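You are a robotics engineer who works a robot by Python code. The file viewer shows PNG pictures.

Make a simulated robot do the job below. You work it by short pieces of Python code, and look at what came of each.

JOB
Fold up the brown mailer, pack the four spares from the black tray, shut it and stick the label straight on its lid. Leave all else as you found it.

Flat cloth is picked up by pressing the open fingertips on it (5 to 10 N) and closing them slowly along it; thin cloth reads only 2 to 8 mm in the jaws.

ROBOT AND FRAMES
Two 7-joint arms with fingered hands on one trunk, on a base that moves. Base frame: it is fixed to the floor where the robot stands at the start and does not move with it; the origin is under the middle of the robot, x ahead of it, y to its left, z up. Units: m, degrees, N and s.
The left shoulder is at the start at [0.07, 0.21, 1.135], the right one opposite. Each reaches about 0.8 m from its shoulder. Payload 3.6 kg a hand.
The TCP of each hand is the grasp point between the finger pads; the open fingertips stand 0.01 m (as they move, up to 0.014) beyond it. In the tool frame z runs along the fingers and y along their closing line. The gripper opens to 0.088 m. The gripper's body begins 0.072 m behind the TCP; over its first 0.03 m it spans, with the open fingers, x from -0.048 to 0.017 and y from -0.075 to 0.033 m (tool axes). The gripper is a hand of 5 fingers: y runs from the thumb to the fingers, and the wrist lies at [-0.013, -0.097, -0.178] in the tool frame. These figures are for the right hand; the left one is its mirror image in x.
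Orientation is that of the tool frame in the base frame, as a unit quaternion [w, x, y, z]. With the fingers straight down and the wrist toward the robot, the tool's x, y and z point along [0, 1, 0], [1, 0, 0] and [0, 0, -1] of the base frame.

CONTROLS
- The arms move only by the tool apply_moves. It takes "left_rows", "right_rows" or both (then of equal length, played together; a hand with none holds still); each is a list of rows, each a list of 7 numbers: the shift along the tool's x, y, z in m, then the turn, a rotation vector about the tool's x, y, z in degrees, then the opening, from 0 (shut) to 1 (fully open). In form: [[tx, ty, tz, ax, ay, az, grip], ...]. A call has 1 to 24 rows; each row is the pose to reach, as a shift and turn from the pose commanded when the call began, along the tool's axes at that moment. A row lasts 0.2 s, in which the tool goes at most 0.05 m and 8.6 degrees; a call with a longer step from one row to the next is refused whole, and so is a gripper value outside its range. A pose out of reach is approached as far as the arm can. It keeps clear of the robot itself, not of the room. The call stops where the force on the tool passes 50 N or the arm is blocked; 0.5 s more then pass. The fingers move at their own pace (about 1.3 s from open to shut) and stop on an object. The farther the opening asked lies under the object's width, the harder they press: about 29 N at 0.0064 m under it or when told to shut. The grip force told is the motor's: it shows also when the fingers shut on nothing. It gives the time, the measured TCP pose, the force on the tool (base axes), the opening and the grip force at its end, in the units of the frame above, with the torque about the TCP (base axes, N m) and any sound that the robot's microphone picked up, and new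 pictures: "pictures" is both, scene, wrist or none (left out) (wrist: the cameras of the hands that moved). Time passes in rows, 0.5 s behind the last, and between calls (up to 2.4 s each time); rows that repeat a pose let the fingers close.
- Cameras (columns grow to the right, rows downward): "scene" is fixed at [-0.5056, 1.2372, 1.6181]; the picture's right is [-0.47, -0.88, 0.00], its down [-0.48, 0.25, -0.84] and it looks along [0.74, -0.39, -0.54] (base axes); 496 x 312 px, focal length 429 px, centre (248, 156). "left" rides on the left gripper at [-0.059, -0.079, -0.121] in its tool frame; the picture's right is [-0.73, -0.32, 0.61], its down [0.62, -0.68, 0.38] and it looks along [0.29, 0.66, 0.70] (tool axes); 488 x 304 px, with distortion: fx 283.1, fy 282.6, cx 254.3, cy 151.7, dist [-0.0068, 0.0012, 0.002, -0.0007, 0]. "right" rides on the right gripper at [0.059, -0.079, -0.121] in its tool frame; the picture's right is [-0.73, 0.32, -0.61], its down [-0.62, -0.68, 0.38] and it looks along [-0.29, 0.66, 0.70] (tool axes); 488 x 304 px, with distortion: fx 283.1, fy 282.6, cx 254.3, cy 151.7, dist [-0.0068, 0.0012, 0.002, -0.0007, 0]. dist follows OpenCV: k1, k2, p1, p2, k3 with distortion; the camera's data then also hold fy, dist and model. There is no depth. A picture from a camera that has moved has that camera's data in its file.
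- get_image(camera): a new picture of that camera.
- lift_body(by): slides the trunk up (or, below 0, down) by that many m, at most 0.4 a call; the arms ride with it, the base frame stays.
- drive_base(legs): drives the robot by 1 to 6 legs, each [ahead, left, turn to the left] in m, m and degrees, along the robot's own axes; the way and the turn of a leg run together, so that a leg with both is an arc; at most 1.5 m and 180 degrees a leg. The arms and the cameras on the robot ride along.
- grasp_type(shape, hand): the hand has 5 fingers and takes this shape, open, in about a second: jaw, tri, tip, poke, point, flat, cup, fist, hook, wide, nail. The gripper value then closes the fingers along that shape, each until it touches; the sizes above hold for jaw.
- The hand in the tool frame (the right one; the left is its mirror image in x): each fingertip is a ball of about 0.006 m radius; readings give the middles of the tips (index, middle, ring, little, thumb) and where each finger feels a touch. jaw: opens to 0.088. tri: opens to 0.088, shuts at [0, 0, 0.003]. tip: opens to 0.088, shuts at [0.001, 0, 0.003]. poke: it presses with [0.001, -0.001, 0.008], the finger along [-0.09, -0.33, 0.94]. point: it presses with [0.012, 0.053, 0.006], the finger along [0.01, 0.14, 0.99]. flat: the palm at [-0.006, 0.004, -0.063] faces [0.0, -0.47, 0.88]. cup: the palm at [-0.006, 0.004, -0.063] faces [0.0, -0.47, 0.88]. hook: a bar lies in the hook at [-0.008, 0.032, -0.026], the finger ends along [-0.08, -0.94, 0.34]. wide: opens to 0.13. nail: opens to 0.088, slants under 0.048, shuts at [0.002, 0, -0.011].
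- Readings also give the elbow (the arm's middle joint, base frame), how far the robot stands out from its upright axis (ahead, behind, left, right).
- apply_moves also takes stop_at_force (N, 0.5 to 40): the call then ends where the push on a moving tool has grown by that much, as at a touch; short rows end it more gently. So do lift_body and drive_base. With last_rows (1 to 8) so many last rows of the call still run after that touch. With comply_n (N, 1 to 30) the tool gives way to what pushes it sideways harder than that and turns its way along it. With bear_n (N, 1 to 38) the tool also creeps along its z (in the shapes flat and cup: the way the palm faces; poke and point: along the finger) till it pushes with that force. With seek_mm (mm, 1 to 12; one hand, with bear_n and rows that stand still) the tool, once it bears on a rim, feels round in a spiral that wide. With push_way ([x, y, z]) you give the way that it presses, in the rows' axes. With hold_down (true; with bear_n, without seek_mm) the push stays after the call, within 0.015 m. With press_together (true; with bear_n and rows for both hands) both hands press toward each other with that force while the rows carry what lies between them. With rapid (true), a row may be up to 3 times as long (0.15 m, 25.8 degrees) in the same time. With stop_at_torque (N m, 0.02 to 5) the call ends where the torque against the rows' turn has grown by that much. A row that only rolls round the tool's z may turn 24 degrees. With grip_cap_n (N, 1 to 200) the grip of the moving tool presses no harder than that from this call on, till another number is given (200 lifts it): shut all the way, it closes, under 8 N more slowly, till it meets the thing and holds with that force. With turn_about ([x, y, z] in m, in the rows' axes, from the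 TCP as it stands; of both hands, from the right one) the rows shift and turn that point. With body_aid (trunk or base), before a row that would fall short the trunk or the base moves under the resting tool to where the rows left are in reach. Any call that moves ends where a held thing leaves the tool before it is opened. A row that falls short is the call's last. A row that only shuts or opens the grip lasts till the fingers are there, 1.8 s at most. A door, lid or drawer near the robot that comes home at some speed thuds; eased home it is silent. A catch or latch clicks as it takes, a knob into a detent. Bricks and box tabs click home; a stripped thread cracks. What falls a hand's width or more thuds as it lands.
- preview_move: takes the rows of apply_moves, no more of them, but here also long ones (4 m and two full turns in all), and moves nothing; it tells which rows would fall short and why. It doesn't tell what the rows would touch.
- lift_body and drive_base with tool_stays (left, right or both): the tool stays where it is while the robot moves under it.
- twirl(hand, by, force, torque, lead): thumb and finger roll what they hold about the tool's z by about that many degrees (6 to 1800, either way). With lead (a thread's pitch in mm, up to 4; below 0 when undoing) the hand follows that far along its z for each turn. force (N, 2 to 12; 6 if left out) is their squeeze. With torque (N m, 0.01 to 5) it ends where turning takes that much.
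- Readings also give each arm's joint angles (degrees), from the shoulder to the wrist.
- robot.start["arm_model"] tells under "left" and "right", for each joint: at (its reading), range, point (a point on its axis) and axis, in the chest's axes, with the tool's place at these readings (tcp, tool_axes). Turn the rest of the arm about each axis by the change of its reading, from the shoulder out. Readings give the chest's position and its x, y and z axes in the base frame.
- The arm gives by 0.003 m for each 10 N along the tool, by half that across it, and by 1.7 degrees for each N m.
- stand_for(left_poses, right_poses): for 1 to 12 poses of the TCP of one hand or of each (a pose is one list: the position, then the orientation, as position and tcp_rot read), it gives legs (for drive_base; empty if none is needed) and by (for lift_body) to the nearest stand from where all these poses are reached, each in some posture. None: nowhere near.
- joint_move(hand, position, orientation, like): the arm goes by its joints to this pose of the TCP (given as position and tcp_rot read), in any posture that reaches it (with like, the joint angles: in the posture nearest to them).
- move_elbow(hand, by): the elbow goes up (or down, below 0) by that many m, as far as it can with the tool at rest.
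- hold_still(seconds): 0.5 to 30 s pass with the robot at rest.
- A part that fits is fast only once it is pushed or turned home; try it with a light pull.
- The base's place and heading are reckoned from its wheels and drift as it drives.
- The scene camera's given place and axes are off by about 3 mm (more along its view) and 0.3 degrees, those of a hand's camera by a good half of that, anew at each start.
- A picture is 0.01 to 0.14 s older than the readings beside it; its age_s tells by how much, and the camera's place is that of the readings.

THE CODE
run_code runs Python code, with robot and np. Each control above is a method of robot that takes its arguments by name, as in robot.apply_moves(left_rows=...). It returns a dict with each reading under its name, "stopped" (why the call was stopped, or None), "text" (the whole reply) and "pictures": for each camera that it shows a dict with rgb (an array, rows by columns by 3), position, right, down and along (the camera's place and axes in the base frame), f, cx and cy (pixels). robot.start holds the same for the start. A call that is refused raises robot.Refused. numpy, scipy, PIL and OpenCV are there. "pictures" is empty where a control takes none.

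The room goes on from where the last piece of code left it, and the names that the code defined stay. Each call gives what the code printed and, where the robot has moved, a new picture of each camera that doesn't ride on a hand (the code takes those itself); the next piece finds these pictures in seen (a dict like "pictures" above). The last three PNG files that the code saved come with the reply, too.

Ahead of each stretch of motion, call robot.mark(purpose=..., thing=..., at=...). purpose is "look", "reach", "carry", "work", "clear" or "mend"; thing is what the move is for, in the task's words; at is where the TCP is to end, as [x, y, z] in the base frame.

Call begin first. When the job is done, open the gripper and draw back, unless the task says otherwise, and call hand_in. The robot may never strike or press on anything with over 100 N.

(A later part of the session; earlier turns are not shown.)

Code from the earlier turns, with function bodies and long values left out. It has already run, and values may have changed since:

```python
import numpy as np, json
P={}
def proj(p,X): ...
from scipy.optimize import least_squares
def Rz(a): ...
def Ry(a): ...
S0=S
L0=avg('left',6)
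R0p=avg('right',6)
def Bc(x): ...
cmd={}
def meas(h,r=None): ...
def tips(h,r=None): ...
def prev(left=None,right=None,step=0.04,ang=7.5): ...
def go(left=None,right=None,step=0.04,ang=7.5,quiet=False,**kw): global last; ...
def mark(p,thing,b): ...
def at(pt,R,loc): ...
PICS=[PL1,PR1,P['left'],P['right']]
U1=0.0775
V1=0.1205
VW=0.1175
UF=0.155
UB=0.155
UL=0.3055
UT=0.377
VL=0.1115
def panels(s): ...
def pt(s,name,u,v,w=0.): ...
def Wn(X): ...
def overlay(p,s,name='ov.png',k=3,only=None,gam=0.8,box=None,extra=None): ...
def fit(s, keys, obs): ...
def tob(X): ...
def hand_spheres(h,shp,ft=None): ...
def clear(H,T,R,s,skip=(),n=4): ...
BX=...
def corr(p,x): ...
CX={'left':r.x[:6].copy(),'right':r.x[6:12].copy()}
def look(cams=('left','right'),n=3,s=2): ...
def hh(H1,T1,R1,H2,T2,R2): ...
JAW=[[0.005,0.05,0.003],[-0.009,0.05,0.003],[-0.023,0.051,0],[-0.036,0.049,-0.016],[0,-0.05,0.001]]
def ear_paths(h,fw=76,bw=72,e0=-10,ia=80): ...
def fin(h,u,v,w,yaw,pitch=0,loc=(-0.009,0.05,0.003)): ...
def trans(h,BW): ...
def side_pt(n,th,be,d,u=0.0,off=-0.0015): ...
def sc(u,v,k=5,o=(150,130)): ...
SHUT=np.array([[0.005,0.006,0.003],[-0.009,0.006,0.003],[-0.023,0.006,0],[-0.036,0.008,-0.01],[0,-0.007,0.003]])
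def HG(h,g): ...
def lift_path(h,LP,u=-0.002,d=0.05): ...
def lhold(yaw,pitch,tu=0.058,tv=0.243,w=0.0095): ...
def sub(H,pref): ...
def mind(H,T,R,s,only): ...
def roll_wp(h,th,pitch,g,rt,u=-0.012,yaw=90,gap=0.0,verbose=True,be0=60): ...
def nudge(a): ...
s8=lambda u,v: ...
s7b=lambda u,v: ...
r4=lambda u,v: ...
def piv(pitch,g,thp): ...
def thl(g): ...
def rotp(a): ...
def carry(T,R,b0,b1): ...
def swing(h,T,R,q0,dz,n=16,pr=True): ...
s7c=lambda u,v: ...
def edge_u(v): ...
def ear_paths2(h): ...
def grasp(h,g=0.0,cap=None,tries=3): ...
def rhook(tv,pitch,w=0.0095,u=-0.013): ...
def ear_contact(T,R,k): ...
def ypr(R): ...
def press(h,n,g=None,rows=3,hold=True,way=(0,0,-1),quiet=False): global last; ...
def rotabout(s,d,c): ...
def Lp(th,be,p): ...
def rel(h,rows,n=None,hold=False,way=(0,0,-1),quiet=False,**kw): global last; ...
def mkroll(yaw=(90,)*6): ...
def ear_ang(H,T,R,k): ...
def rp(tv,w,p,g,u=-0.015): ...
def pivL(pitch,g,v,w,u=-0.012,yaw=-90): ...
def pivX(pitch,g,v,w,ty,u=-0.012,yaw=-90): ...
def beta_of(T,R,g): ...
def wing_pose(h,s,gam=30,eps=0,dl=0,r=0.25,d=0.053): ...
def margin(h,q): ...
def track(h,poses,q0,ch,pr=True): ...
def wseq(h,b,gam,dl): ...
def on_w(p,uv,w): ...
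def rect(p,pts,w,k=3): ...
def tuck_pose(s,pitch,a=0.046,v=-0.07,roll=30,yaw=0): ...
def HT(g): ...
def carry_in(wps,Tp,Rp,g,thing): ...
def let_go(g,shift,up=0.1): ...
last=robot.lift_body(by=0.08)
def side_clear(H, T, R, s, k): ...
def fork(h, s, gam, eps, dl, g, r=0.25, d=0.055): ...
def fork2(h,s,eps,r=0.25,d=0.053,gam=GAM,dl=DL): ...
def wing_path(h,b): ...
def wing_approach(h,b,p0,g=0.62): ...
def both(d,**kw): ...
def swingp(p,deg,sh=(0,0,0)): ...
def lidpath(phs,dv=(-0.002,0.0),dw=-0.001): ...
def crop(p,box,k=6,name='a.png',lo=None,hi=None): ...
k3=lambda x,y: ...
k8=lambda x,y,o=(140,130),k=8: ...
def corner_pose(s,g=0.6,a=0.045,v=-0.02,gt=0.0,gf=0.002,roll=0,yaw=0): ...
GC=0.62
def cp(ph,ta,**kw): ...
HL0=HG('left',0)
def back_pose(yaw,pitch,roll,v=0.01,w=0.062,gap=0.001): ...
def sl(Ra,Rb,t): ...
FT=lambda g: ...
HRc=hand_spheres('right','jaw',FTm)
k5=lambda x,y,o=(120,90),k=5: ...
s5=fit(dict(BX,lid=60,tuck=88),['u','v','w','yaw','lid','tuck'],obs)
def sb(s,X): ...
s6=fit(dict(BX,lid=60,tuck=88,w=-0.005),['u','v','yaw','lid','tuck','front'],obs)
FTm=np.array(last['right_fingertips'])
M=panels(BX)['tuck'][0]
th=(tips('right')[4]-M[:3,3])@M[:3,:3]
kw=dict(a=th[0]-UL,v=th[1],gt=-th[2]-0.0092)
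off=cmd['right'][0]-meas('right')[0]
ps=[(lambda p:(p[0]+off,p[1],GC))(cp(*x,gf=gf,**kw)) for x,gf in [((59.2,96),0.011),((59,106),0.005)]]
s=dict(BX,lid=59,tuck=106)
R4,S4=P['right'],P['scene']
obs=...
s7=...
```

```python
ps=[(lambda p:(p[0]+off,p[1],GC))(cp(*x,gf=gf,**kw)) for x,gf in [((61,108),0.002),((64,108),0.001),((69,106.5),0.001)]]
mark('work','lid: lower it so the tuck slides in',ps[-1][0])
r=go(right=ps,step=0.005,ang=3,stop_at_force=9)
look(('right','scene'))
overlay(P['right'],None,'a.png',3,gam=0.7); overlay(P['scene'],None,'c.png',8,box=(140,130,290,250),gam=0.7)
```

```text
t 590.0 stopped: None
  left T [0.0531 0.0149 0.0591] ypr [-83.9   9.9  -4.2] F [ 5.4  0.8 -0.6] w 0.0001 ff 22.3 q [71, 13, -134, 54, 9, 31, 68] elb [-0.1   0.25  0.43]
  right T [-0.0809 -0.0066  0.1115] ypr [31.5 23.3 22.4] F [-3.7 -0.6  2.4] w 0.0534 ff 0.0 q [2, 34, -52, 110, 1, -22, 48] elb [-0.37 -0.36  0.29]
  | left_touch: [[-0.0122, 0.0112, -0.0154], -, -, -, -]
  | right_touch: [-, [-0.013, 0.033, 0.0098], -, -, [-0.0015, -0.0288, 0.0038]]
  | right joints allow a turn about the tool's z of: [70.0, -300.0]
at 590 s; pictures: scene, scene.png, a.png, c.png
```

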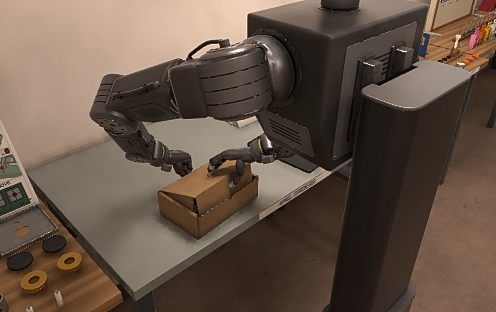

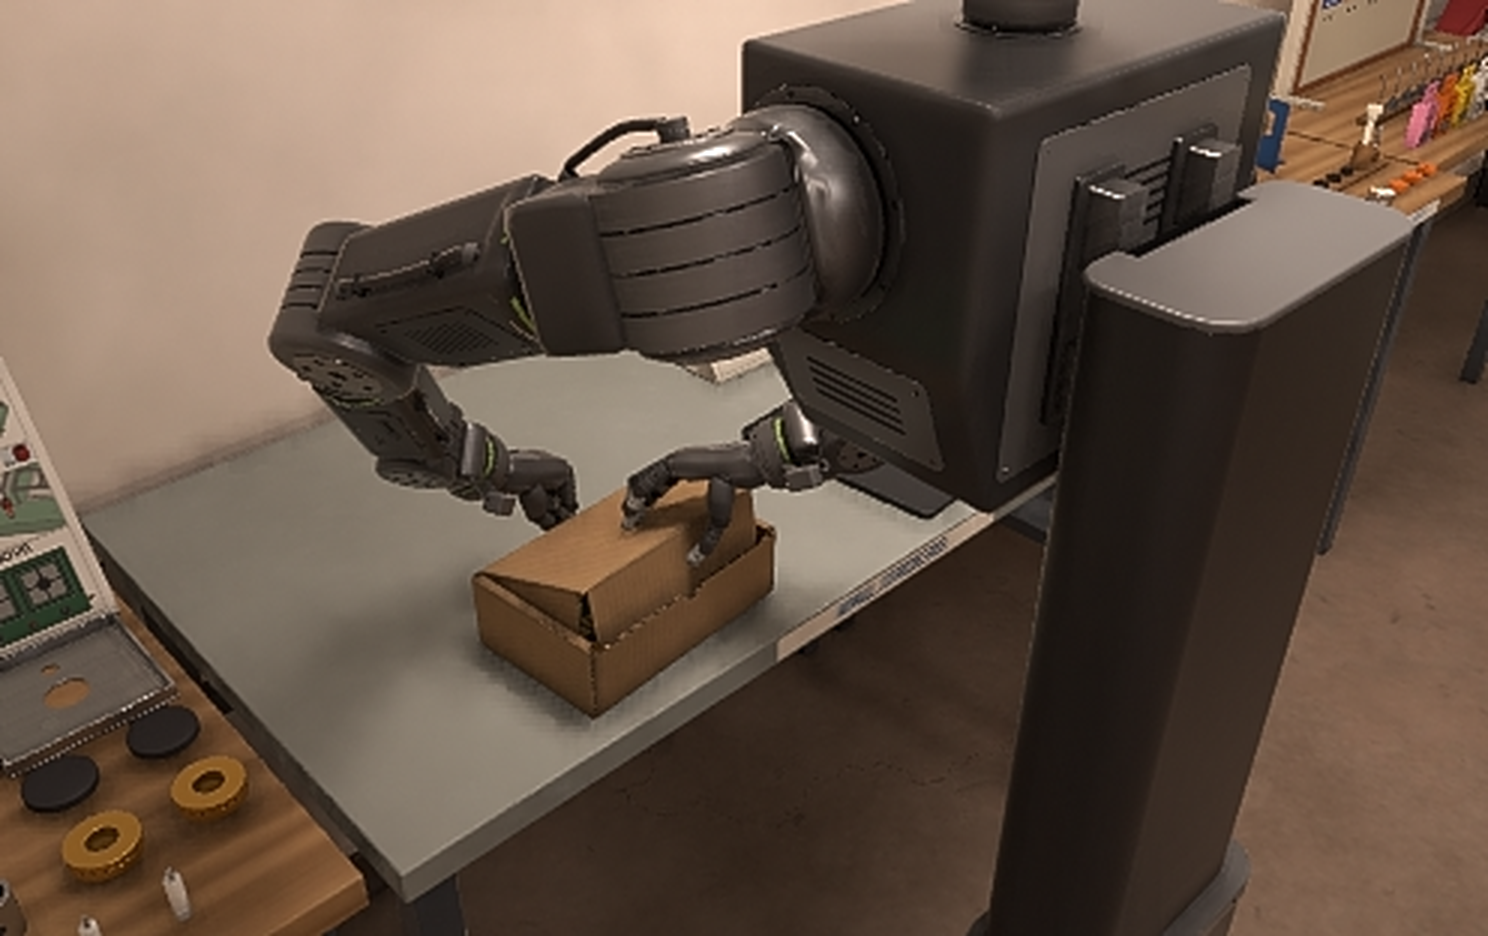

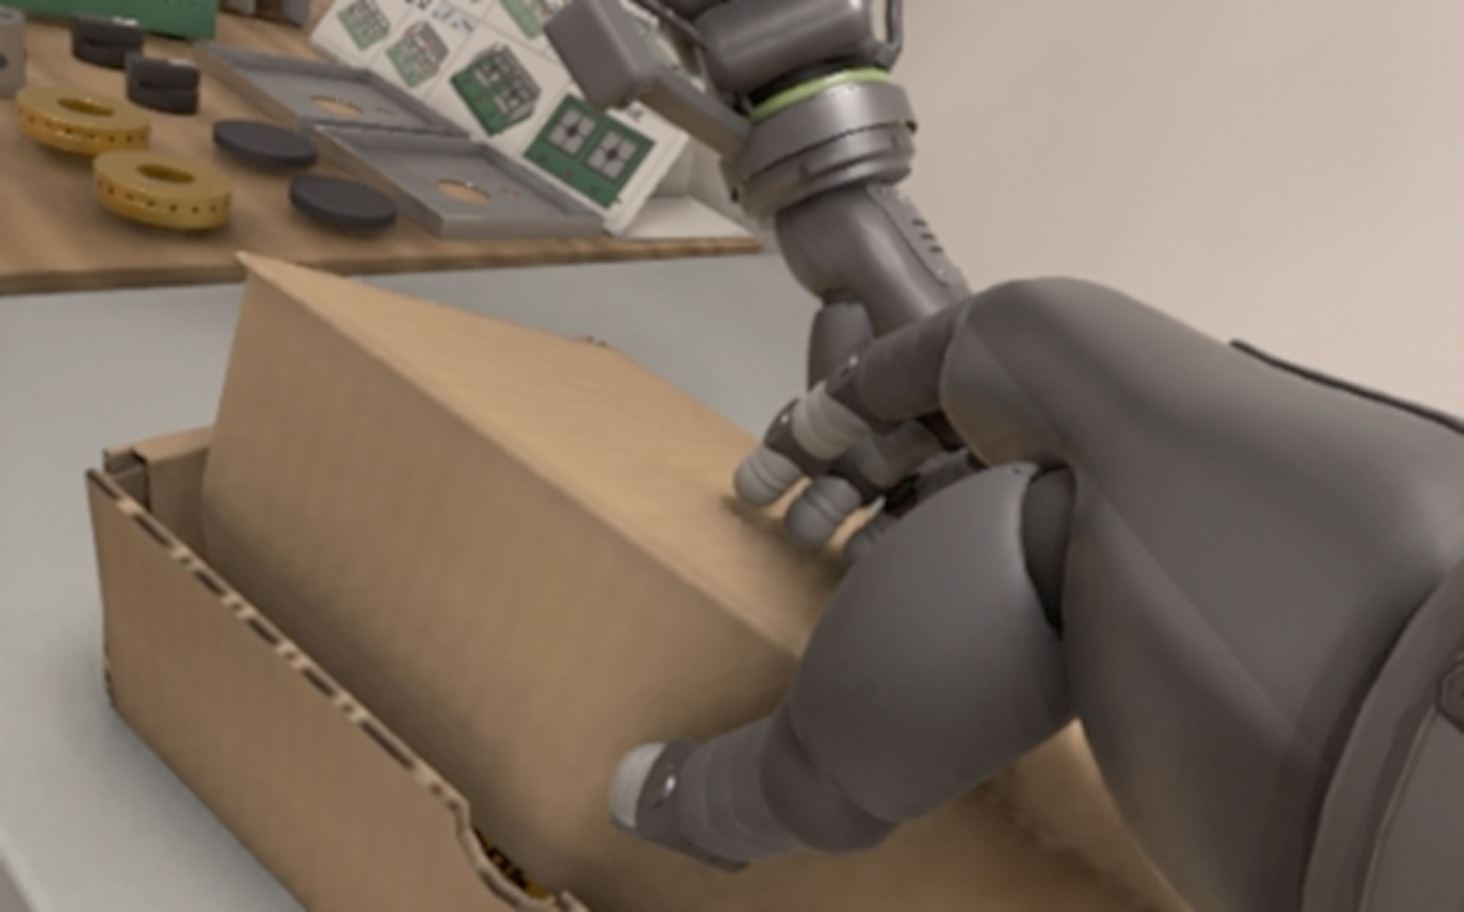

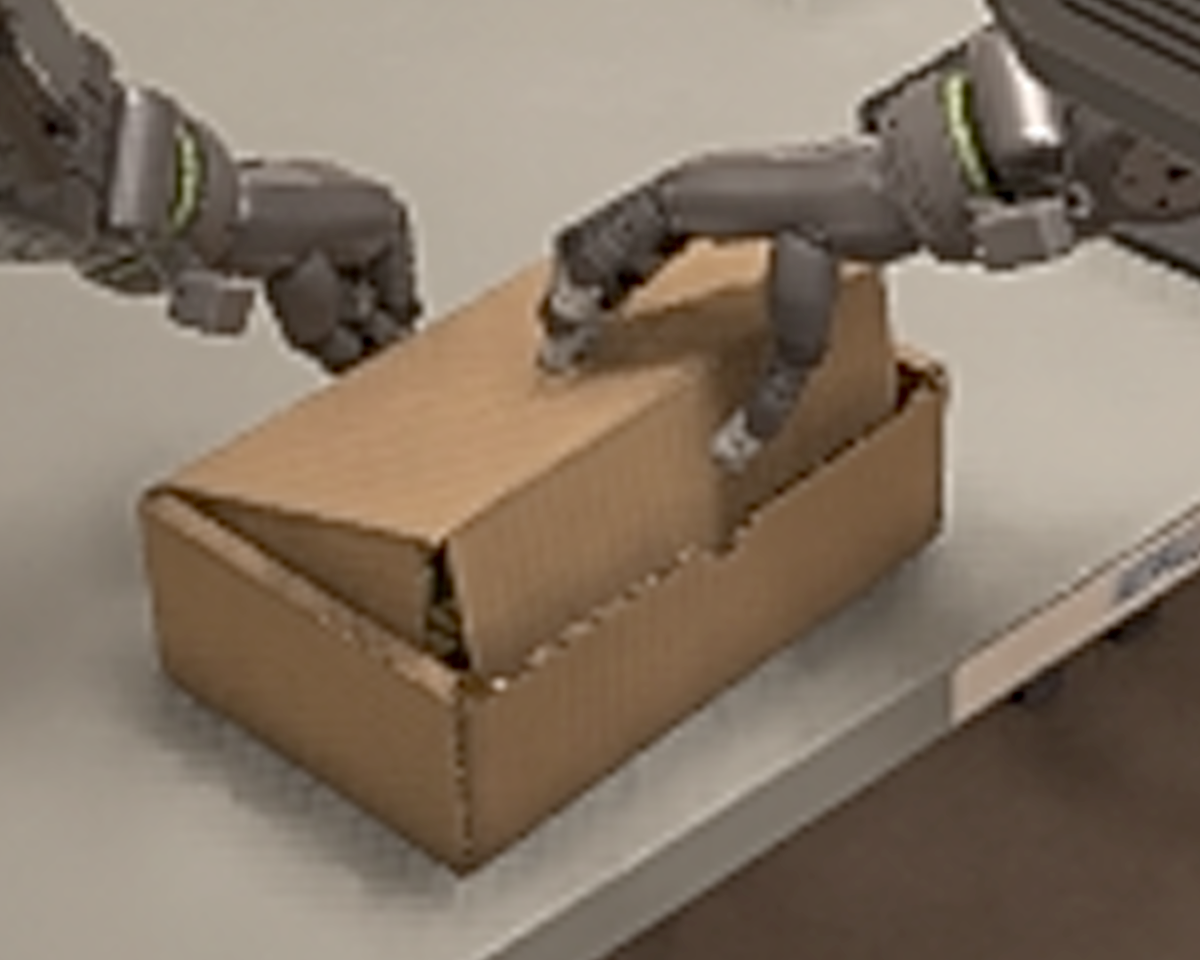

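```python
BX.update(u=-0.0405,v=0.0015,w=-0.005,yaw=5.0,front=86.5,back=90.5)
T,R=meas('right'); mid=tips('right')[1]
for ph in (68,69,70,71):
    M=panels(dict(BX,lid=ph))['lid'][0]; print(ph,((mid-M[:3,3])@M[:3,:3]).round(4))
BX.update(lid=70,tuck=106)
M=panels(BX)['lid'][0]; m0=(mid-M[:3,3])@M[:3,:3]
def ftg(g):
    ft=SHUT+(np.array(JAW)-SHUT)*g; ft[:,2]+=0.0015*4*g*(1-g); return ft
def lidpress(ph,g,dp):
    s=dict(BX,lid=ph,tuck=180-ph-4); Rn=Rz(BX['yaw'])@Ry(-dp)@Rz(-BX['yaw'])@R
    return at(pt(s,'lid',m0[0],m0[1],m0[2]),Rn,ftg(g)[1]),Rn,g
ps=[lidpress(70.5,0.76,-1),lidpress(72,0.9,-2),lidpress(76,0.9,-3),lidpress(82,0.9,-4),lidpress(88,0.9,-5),lidpress(95,0.9,-5)]
print(tob(T).round(4),tob(cmd['right'][0]).round(4))
for p,ph in zip(ps,(70.5,72,76,82,88,95)):
    s=dict(BX,lid=ph,tuck=180-ph-4); H=hand_spheres('right','jaw',ftg(p[2])); print(ph,tob(p[0]).round(4),ypr(p[1]).round(1),tob(p[0]+ftg(p[2])@p[1].T)[:,2].round(3),mind(H,p[0],p[1],s,['front','tuck','oR','sR'])[:3],hh(HL0,*cmd['left'],H,*p[:2]))
prev(right=ps)
```

```text
68 [ 0.2478 -0.0017 -0.0091]
69 [ 0.2477 -0.0017 -0.0108]
70 [ 0.2475 -0.0017 -0.0124]
71 [ 0.2472 -0.0017 -0.014 ]
[-0.041  -0.0046  0.1115] [-0.0391 -0.0047  0.1091]
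70.5 [-0.0463 -0.0072  0.1105] [31.2 22.3 22.9] [0.123 0.117 0.115 0.122 0.094] (0.0045, 'tuck', 'th_1.0') (0.0763, 'f0_0.1', 'f2_0.9')
72 [-0.0529 -0.0086  0.1065] [30.8 21.3 23.3] [0.121 0.115 0.112 0.12  0.09 ] (0.0104, 'front', 'th_1.0') (0.0776, 'f0_0.2', 'f2_1.0')
76 [-0.0556 -0.0086  0.1013] [30.4 20.3 23.7] [0.115 0.109 0.106 0.114 0.085] (0.0089, 'front', 'th_1.0') (0.0802, 'f0_0.4', 'f2_1.0')
82 [-0.0588 -0.0086  0.0928] [30.  19.3 24.2] [0.106 0.1   0.097 0.104 0.077] (0.0087, 'front', 'th_1.0') (0.0831, 'f0_0.5', 'f2_1.0')
88 [-0.061  -0.0086  0.084 ] [29.6 18.4 24.6] [0.096 0.09  0.087 0.095 0.069] (0.0113, 'front', 'th_1.0') (0.0849, 'f0_0.6', 'f2_1.0')
95 [-0.0621 -0.0086  0.0727] [29.6 18.4 24.6] [0.085 0.079 0.076 0.083 0.058] (0.0131, 'front', 'th_1.0') (0.0858, 'f0_0.8', 'f2_1.0')
6 rows; every row is in reach
right fingertips at the last pose, as now bent (base frame): [[0.374, 0.87, 0.901], [0.384, 0.861, 0.896], [0.394, 0.851, 0.892], [0.404, 0.838, 0.896], [0.327, 0.826, 0.881]]
at 590 s; pictures: scene
```

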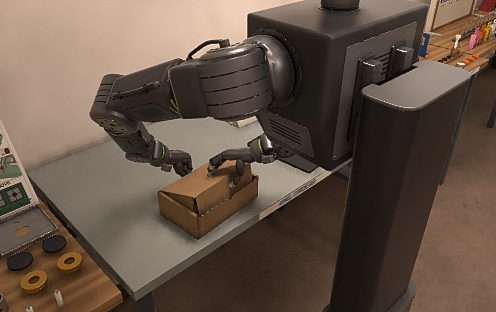

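```python
mark('work','lid: press it shut',ps[-2][0])
r=go(right=[p+(0.005,) for p in ps],ang=3,stop_at_force=12)
print(tob(tips('right')).round(4))
look(('right','scene'))
overlay(P['right'],None,'a.png',3,gam=0.7); overlay(P['scene'],None,'c.png',8,box=(140,130,290,250),gam=0.7)
```

```text
t 593.5 stopped: None
  left T [0.0509 0.0139 0.0587] ypr [-83.9  10.   -4. ] F [0.5 0.1 0.5] w 0.0001 ff 21.7 q [71, 13, -134, 54, 9, 31, 68] elb [-0.1   0.25  0.43]
  right T [-0.1009 -0.0124  0.0769] ypr [29.8 19.3 24.4] F [ 1.4 -1.   6.1] w 0.0796 ff 0.1 q [0, 34, -52, 105, 3, -19, 48] elb [-0.38 -0.36  0.28]
  | left_touch: [[-0.0135, 0.0108, -0.0151], -, -, -, -]
  | right_touch: [-, -, [-0.0258, 0.0522, 0.0058], -, -]
  | right joints allow a turn about the tool's z of: [70.0, -290.0]
[[-0.0212  0.0097  0.0896]
 [-0.0161 -0.0029  0.0841]
 [-0.0087 -0.0159  0.082 ]
 [-0.0076 -0.0334  0.0882]
 [-0.1026 -0.0193  0.0607]]
at 594 s; pictures: scene, scene.png, a.png, c.png
```

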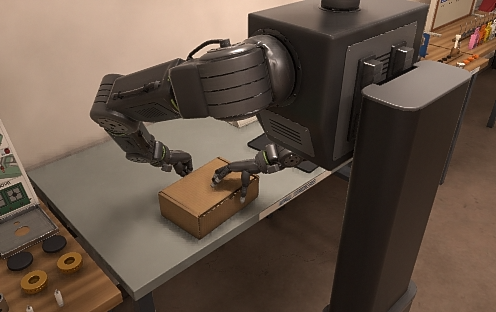

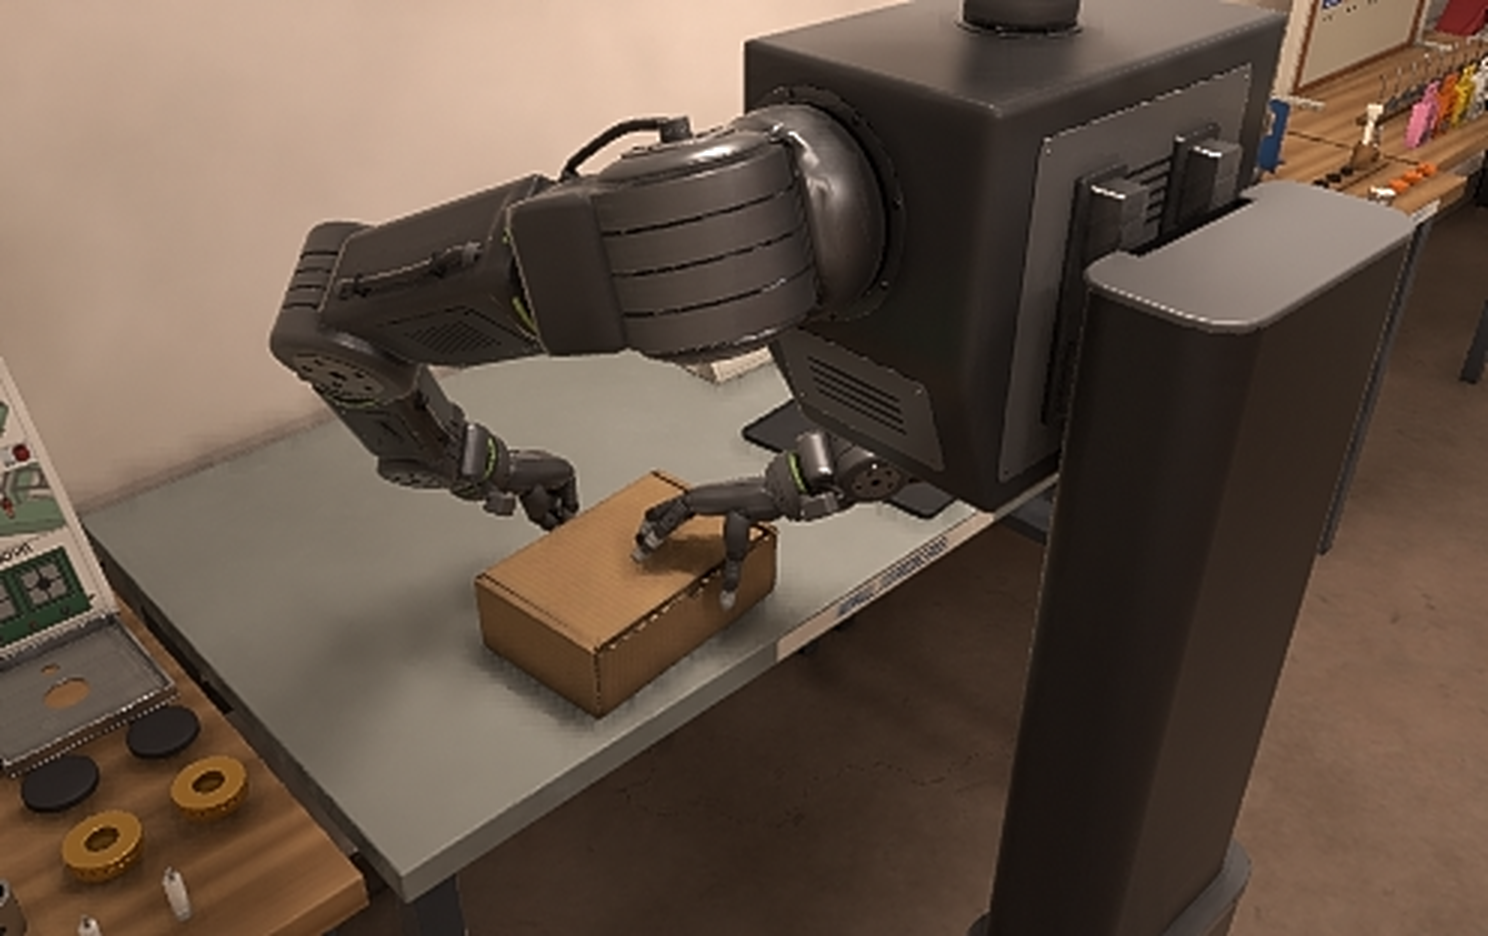

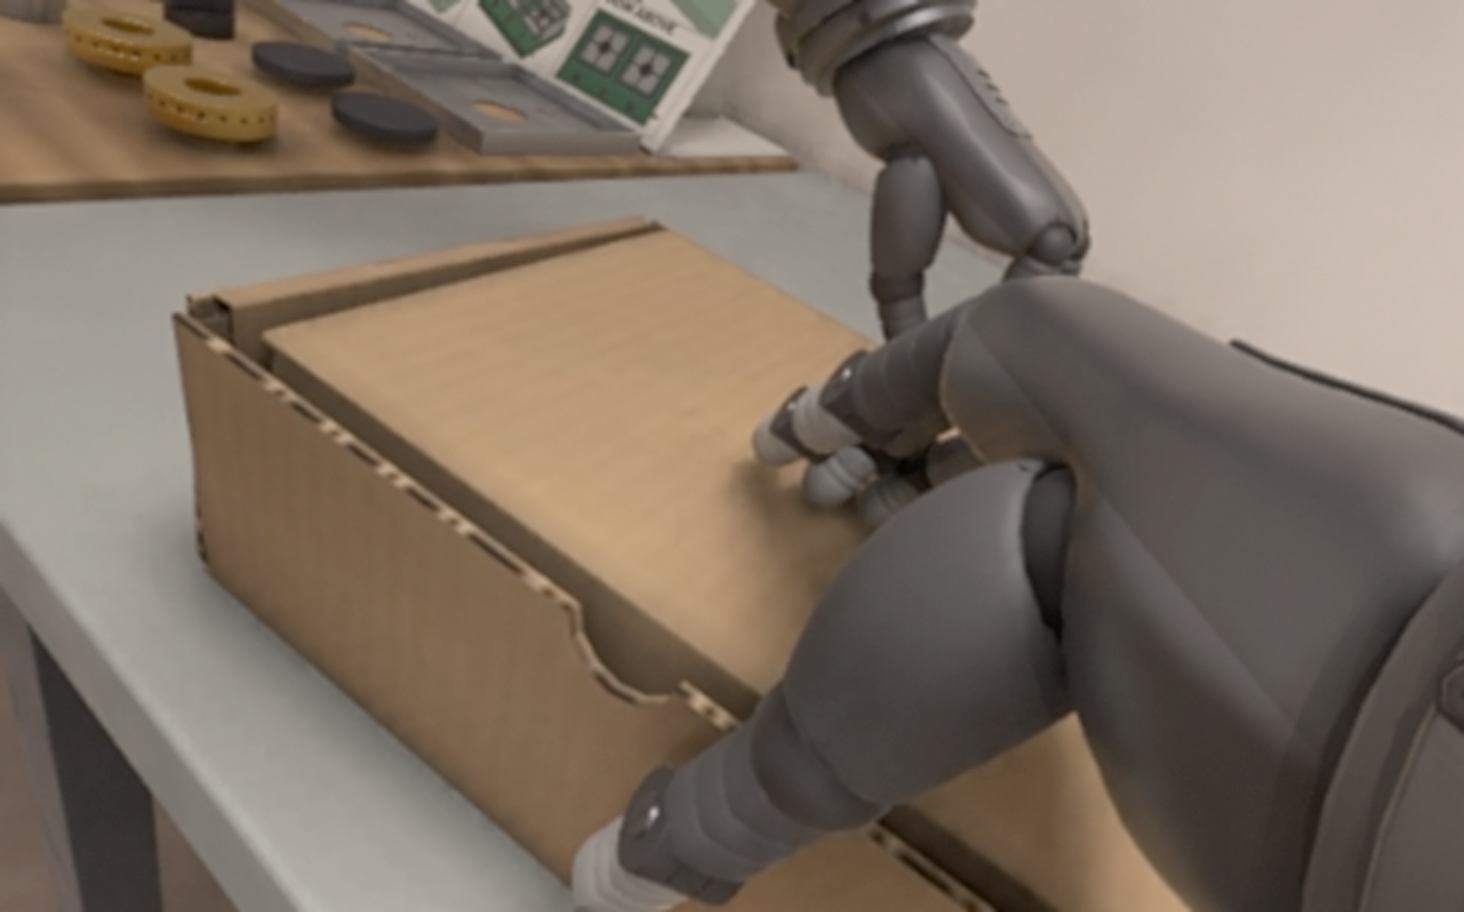

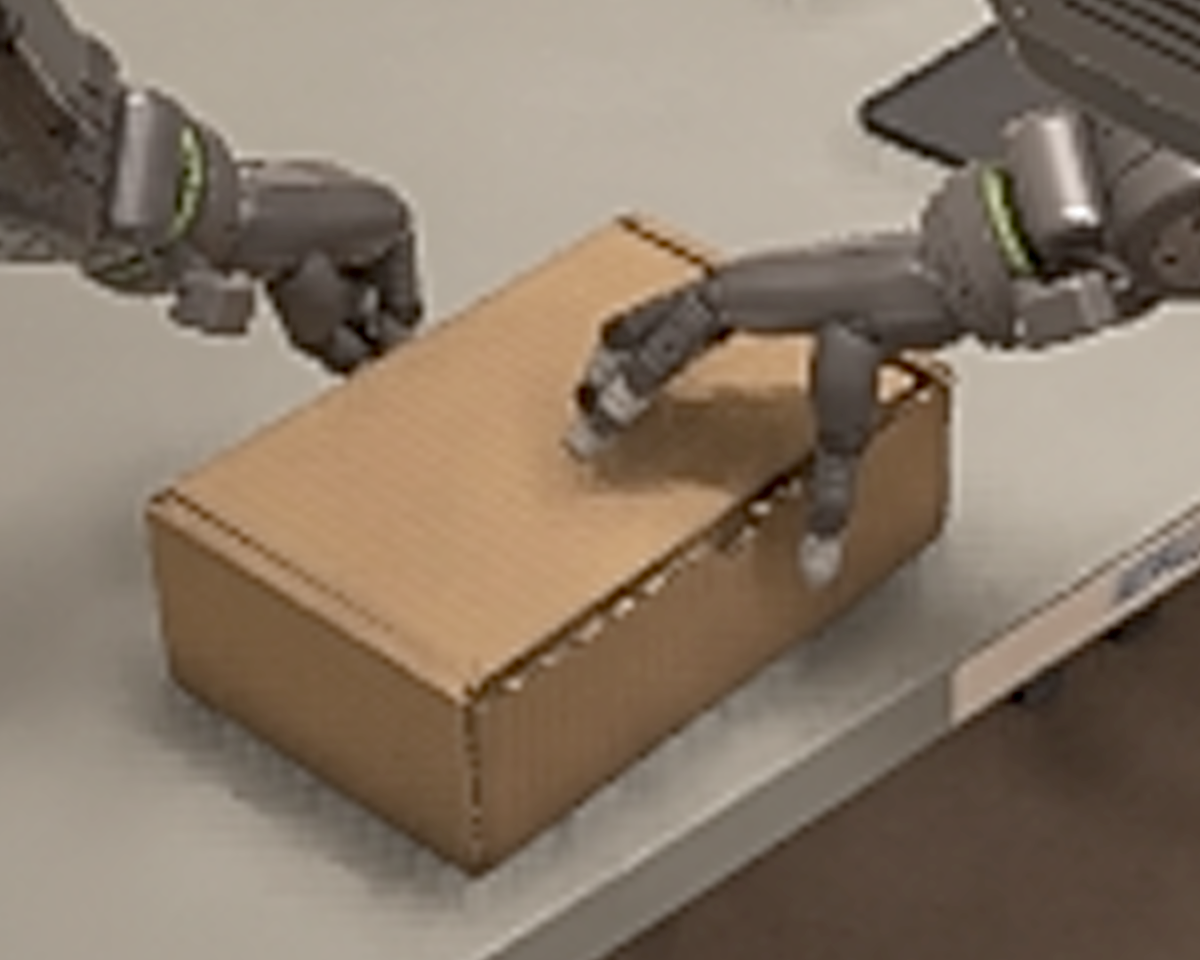

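```python
print(type(S0),[k for k in S0],S0['position'],R0p['position'],L0['position'])
overlay(S0,None,'a.png',3,gam=0.8); overlay(R0p,None,'b.png',3,gam=0.8); overlay(L0,None,'c.png',3,gam=0.8)
print(len(PICS),[(i,p['cam'],p['t']) for i,p in enumerate(PICS[:30])])
```

```text
<class 'dict'> ['position', 'right', 'down', 'along', 'f', 'cx', 'cy', 'age_s', 'rgb'] [-0.5056  1.2372  1.6181] [0.4407 0.0811 1.165 ] [0.2362 0.3306 1.1628]
Traceback (most recent call last):
  File "code260", line 3, in <module>
    print(len(PICS),[(i,p['cam'],p['t']) for i,p in enumerate(PICS[:30])])
                        ~^^^^^^^
KeyError: 'cam'
at 594 s; pictures: a.png, b.png, c.png
```

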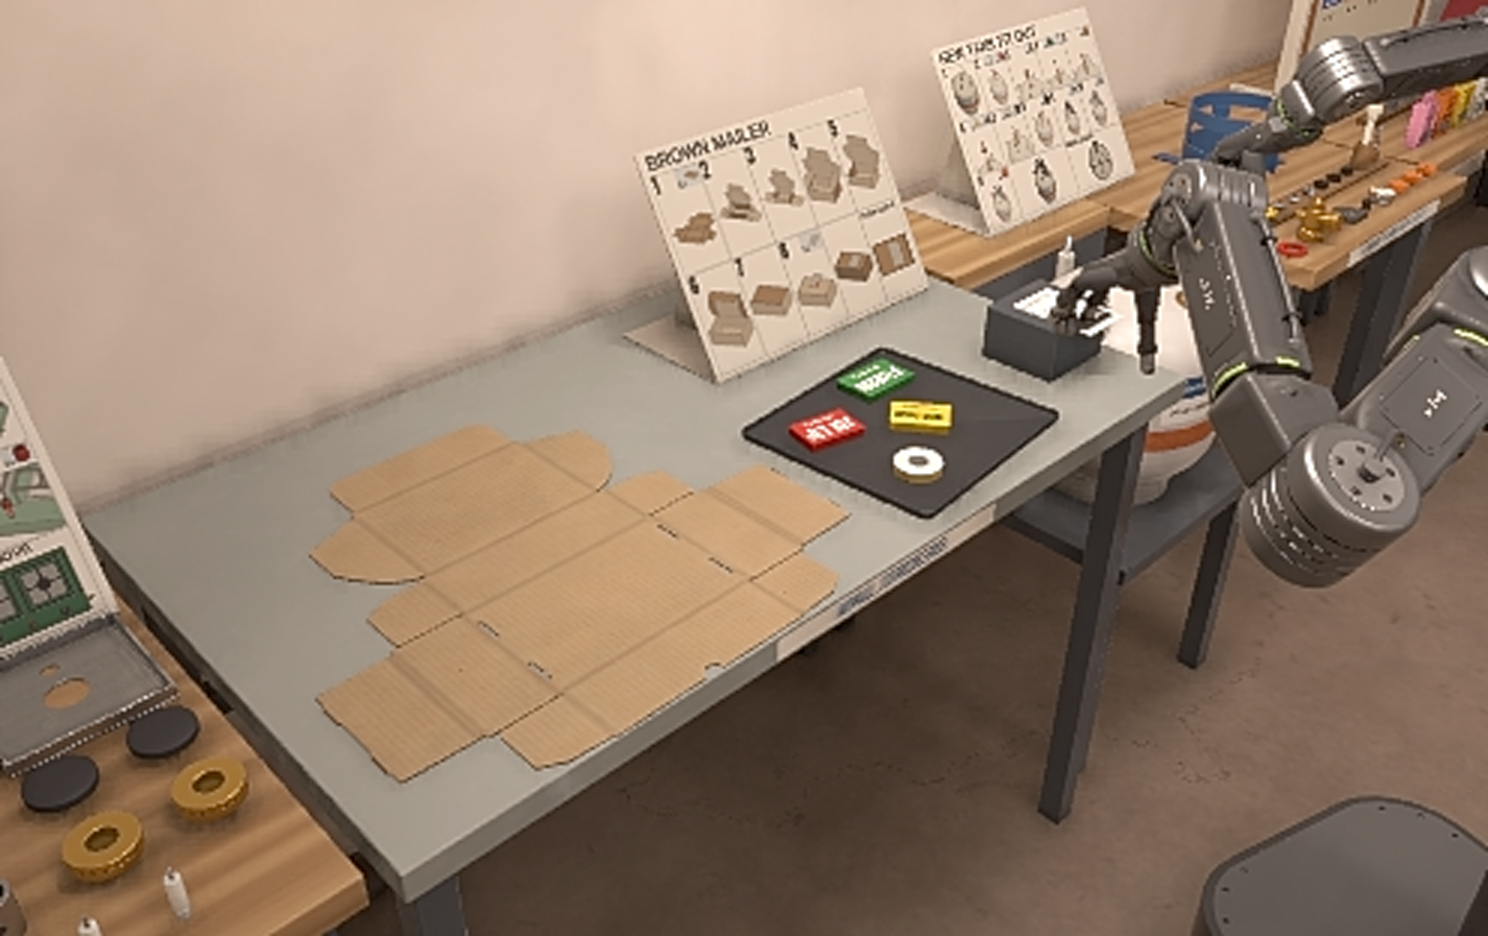

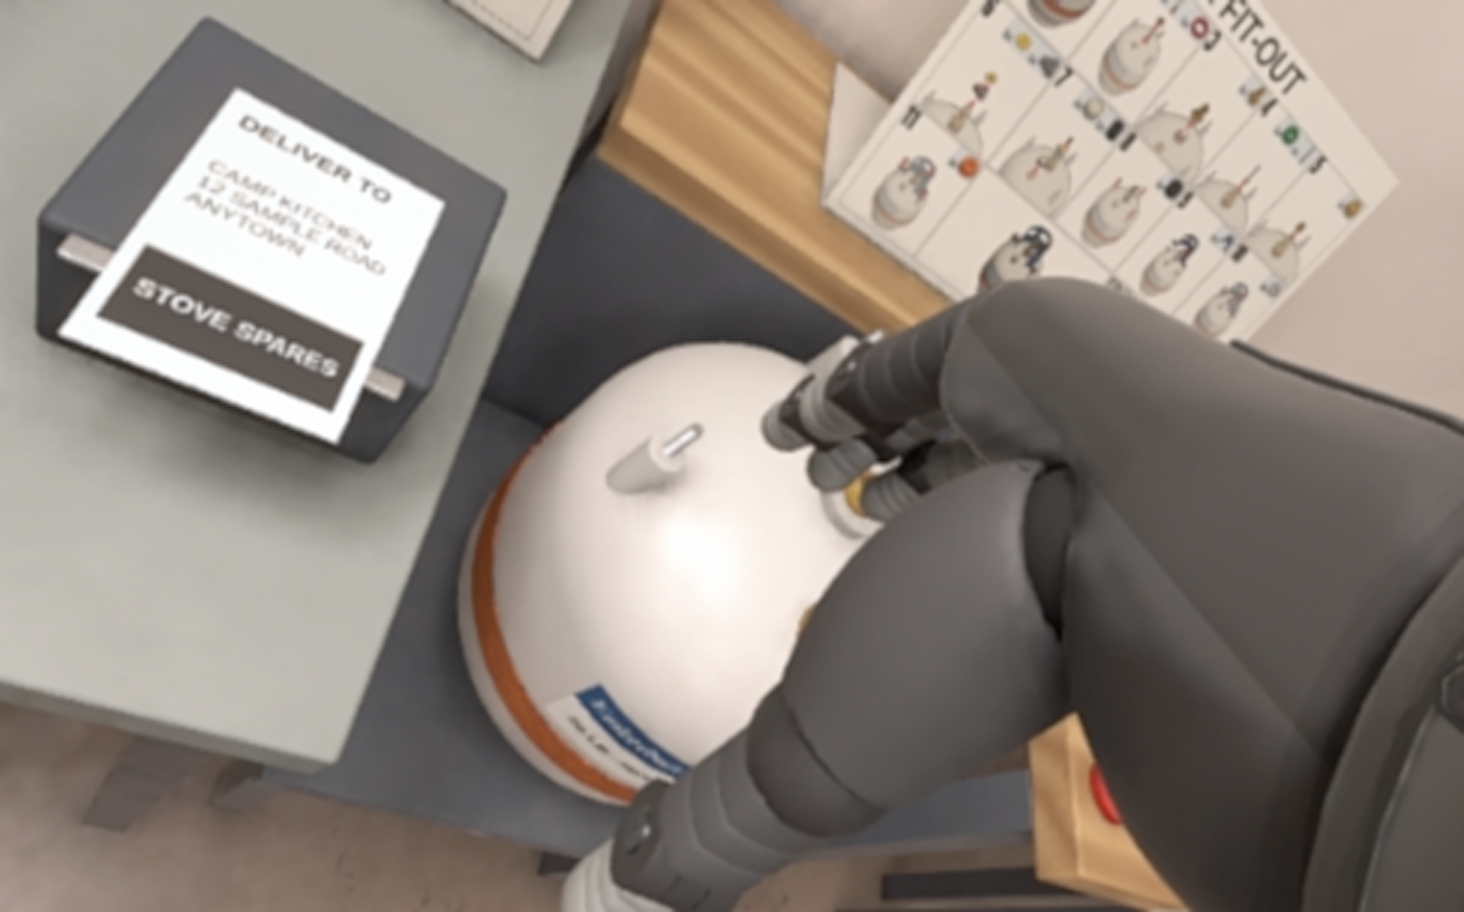

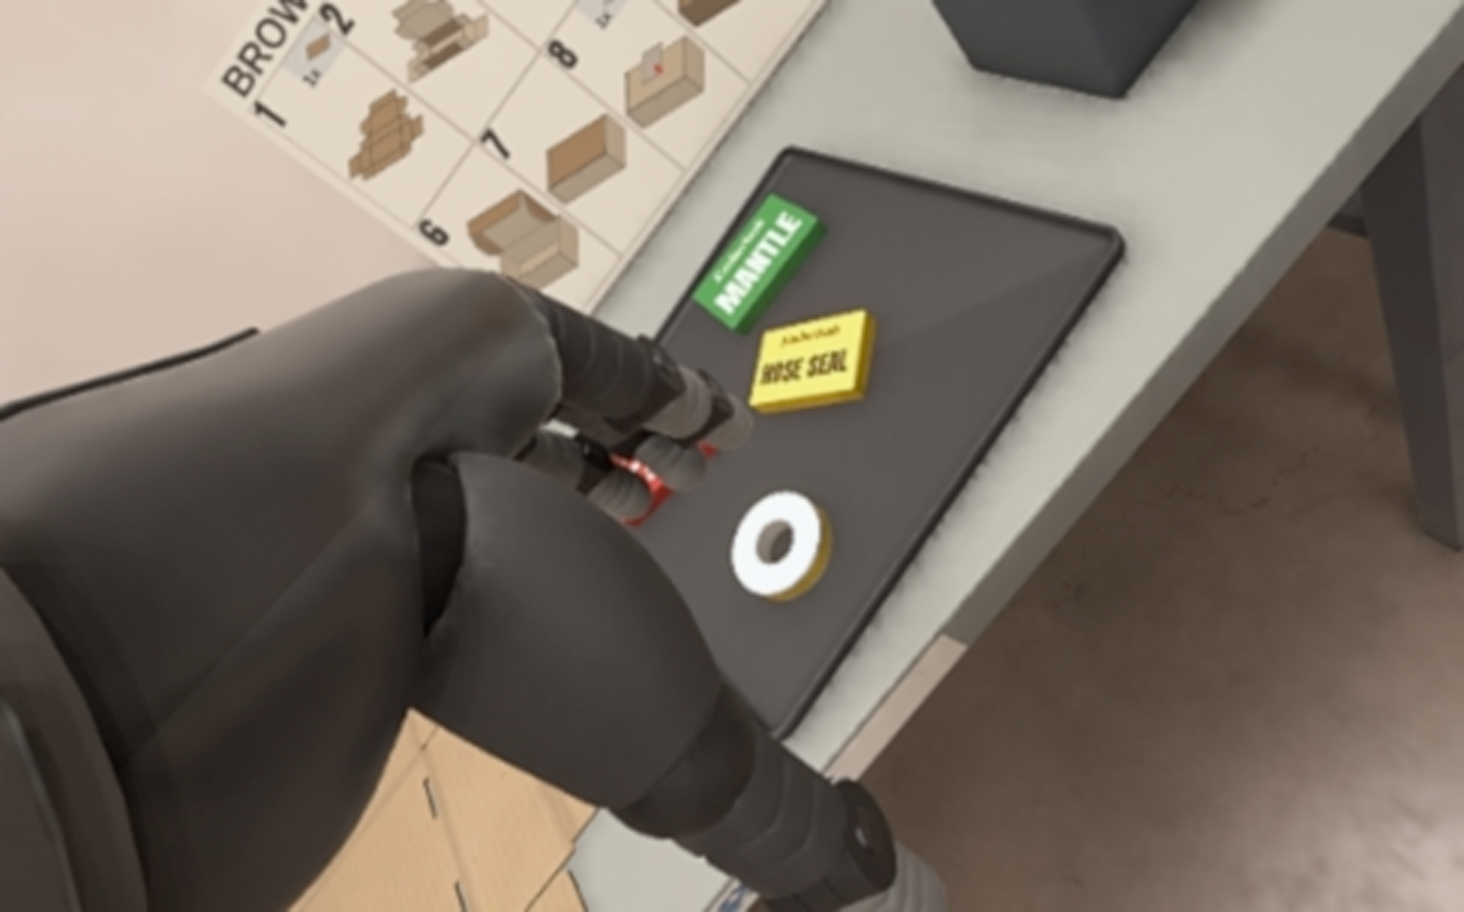

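```python
print(CX)
Rp=corr(R0p,CX['right']) if 'right' in CX else R0p; Lp=corr(L0,CX['left']) if 'left' in CX else L0; Sp=corr(S0,CX['scene']) if 'scene' in CX else S0
def boxfit():
    ob=[(Rp,k3(205,15),(1,1,1)),(Rp,k3(507,193),(1,-1,1)),(Rp,k3(428,388),(-1,-1,1)),(Rp,k3(38,215),(-1,1,1)),(Rp,k3(38,332),(-1,1,0)),(Rp,k3(372,462),(-1,-1,0)),
        (Lp,k3(972,68),(1,1,0)),(Lp,k3(1122,98),(-1,1,0)),(Sp,k3(983,354),(1,1,0)),(Sp,k3(1050,379),(-1,1,0)),(Sp,k3(1100,348),(-1,-1,0)),(Sp,k3(988,303),(1,1,1))]
    def f(x):
        e=[]
        for p,uv,c in ob:
            X=np.array([x[0],x[1],0])+Rz(x[2])@np.array([c[0]*x[3],c[1]*x[4],c[2]*x[5]]); e+=list(proj(p,Wn(X[None]))[0]-uv)
        return e
    r=least_squares(f,[0,-0.8,0,0.06,0.05,0.08],x_scale=[.01,.01,1,.01,.01,.01]); print(r.x.round(4),r.fun.round(1)); return r.x
DX=boxfit()
for w_ in (DX[5],DX[5]+0.002,DX[5]+0.005):
    C=np.array([on_w(Rp,k3(*q),w_) for q in [(237,89),(444,203),(338,443),(58,333)]]); print(w_.round(4),C.round(4).tolist(),np.linalg.norm(C-np.roll(C,-1,0),axis=1).round(4))
print([np.round(on_w(Rp,k3(*q),DX[5]-0.002),4) for q in [(60,250),(402,392),(70,236),(403,380)]])
crop(Rp,(0,0,190,170),6,'a.png',0,255); crop(Sp,(315,80,390,135),14,'b.png',0,255); crop(Sp,(205,25,320,130),10,'c.png',60,255)
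```

```text
{'left': array([ 3.18678236, -1.98027925, -0.89017531,  0.07083931,  0.02309725,
       -0.0246113 ]), 'right': array([ 2.01059627,  2.13852477, -4.97875418, -0.10206033,  0.01675126,
        0.09795151])}
[-0.0074 -0.7473  0.247   0.055   0.0596  0.0688] [ 1.4  0.   0.2 -1.3 -0.1  0.1  1.1  0.4  0.1 -1.4  0.5 -0.7 -0.4  2.2
 -0.7  3.1  2.2  1.4  3.2  2.6  3.5  2.8  2.3  2.7]
0.0688 [[0.0216, -0.7078, 0.0688], [0.0223, -0.7861, 0.0688], [-0.096, -0.7876, 0.0688], [-0.0965, -0.7085, 0.0688]] [0.0783 0.1183 0.0792 0.1181]
0.0708 [[0.0197, -0.7082, 0.0708], [0.0204, -0.786, 0.0708], [-0.097, -0.7875, 0.0708], [-0.0976, -0.7089, 0.0708]] [0.0778 0.1174 0.0786 0.1173]
0.0738 [[0.0169, -0.7089, 0.0738], [0.0176, -0.7858, 0.0738], [-0.0985, -0.7873, 0.0738], [-0.0991, -0.7096, 0.0738]] [0.0769 0.1161 0.0777 0.116 ]
[array([-0.0696, -0.6962,  0.0668]), array([-0.0667, -0.7998,  0.0668]), array([-0.0637, -0.6959,  0.0668]), array([-0.0619, -0.7986,  0.0668])]
at 594 s; pictures: a.png, b.png, c.png
```

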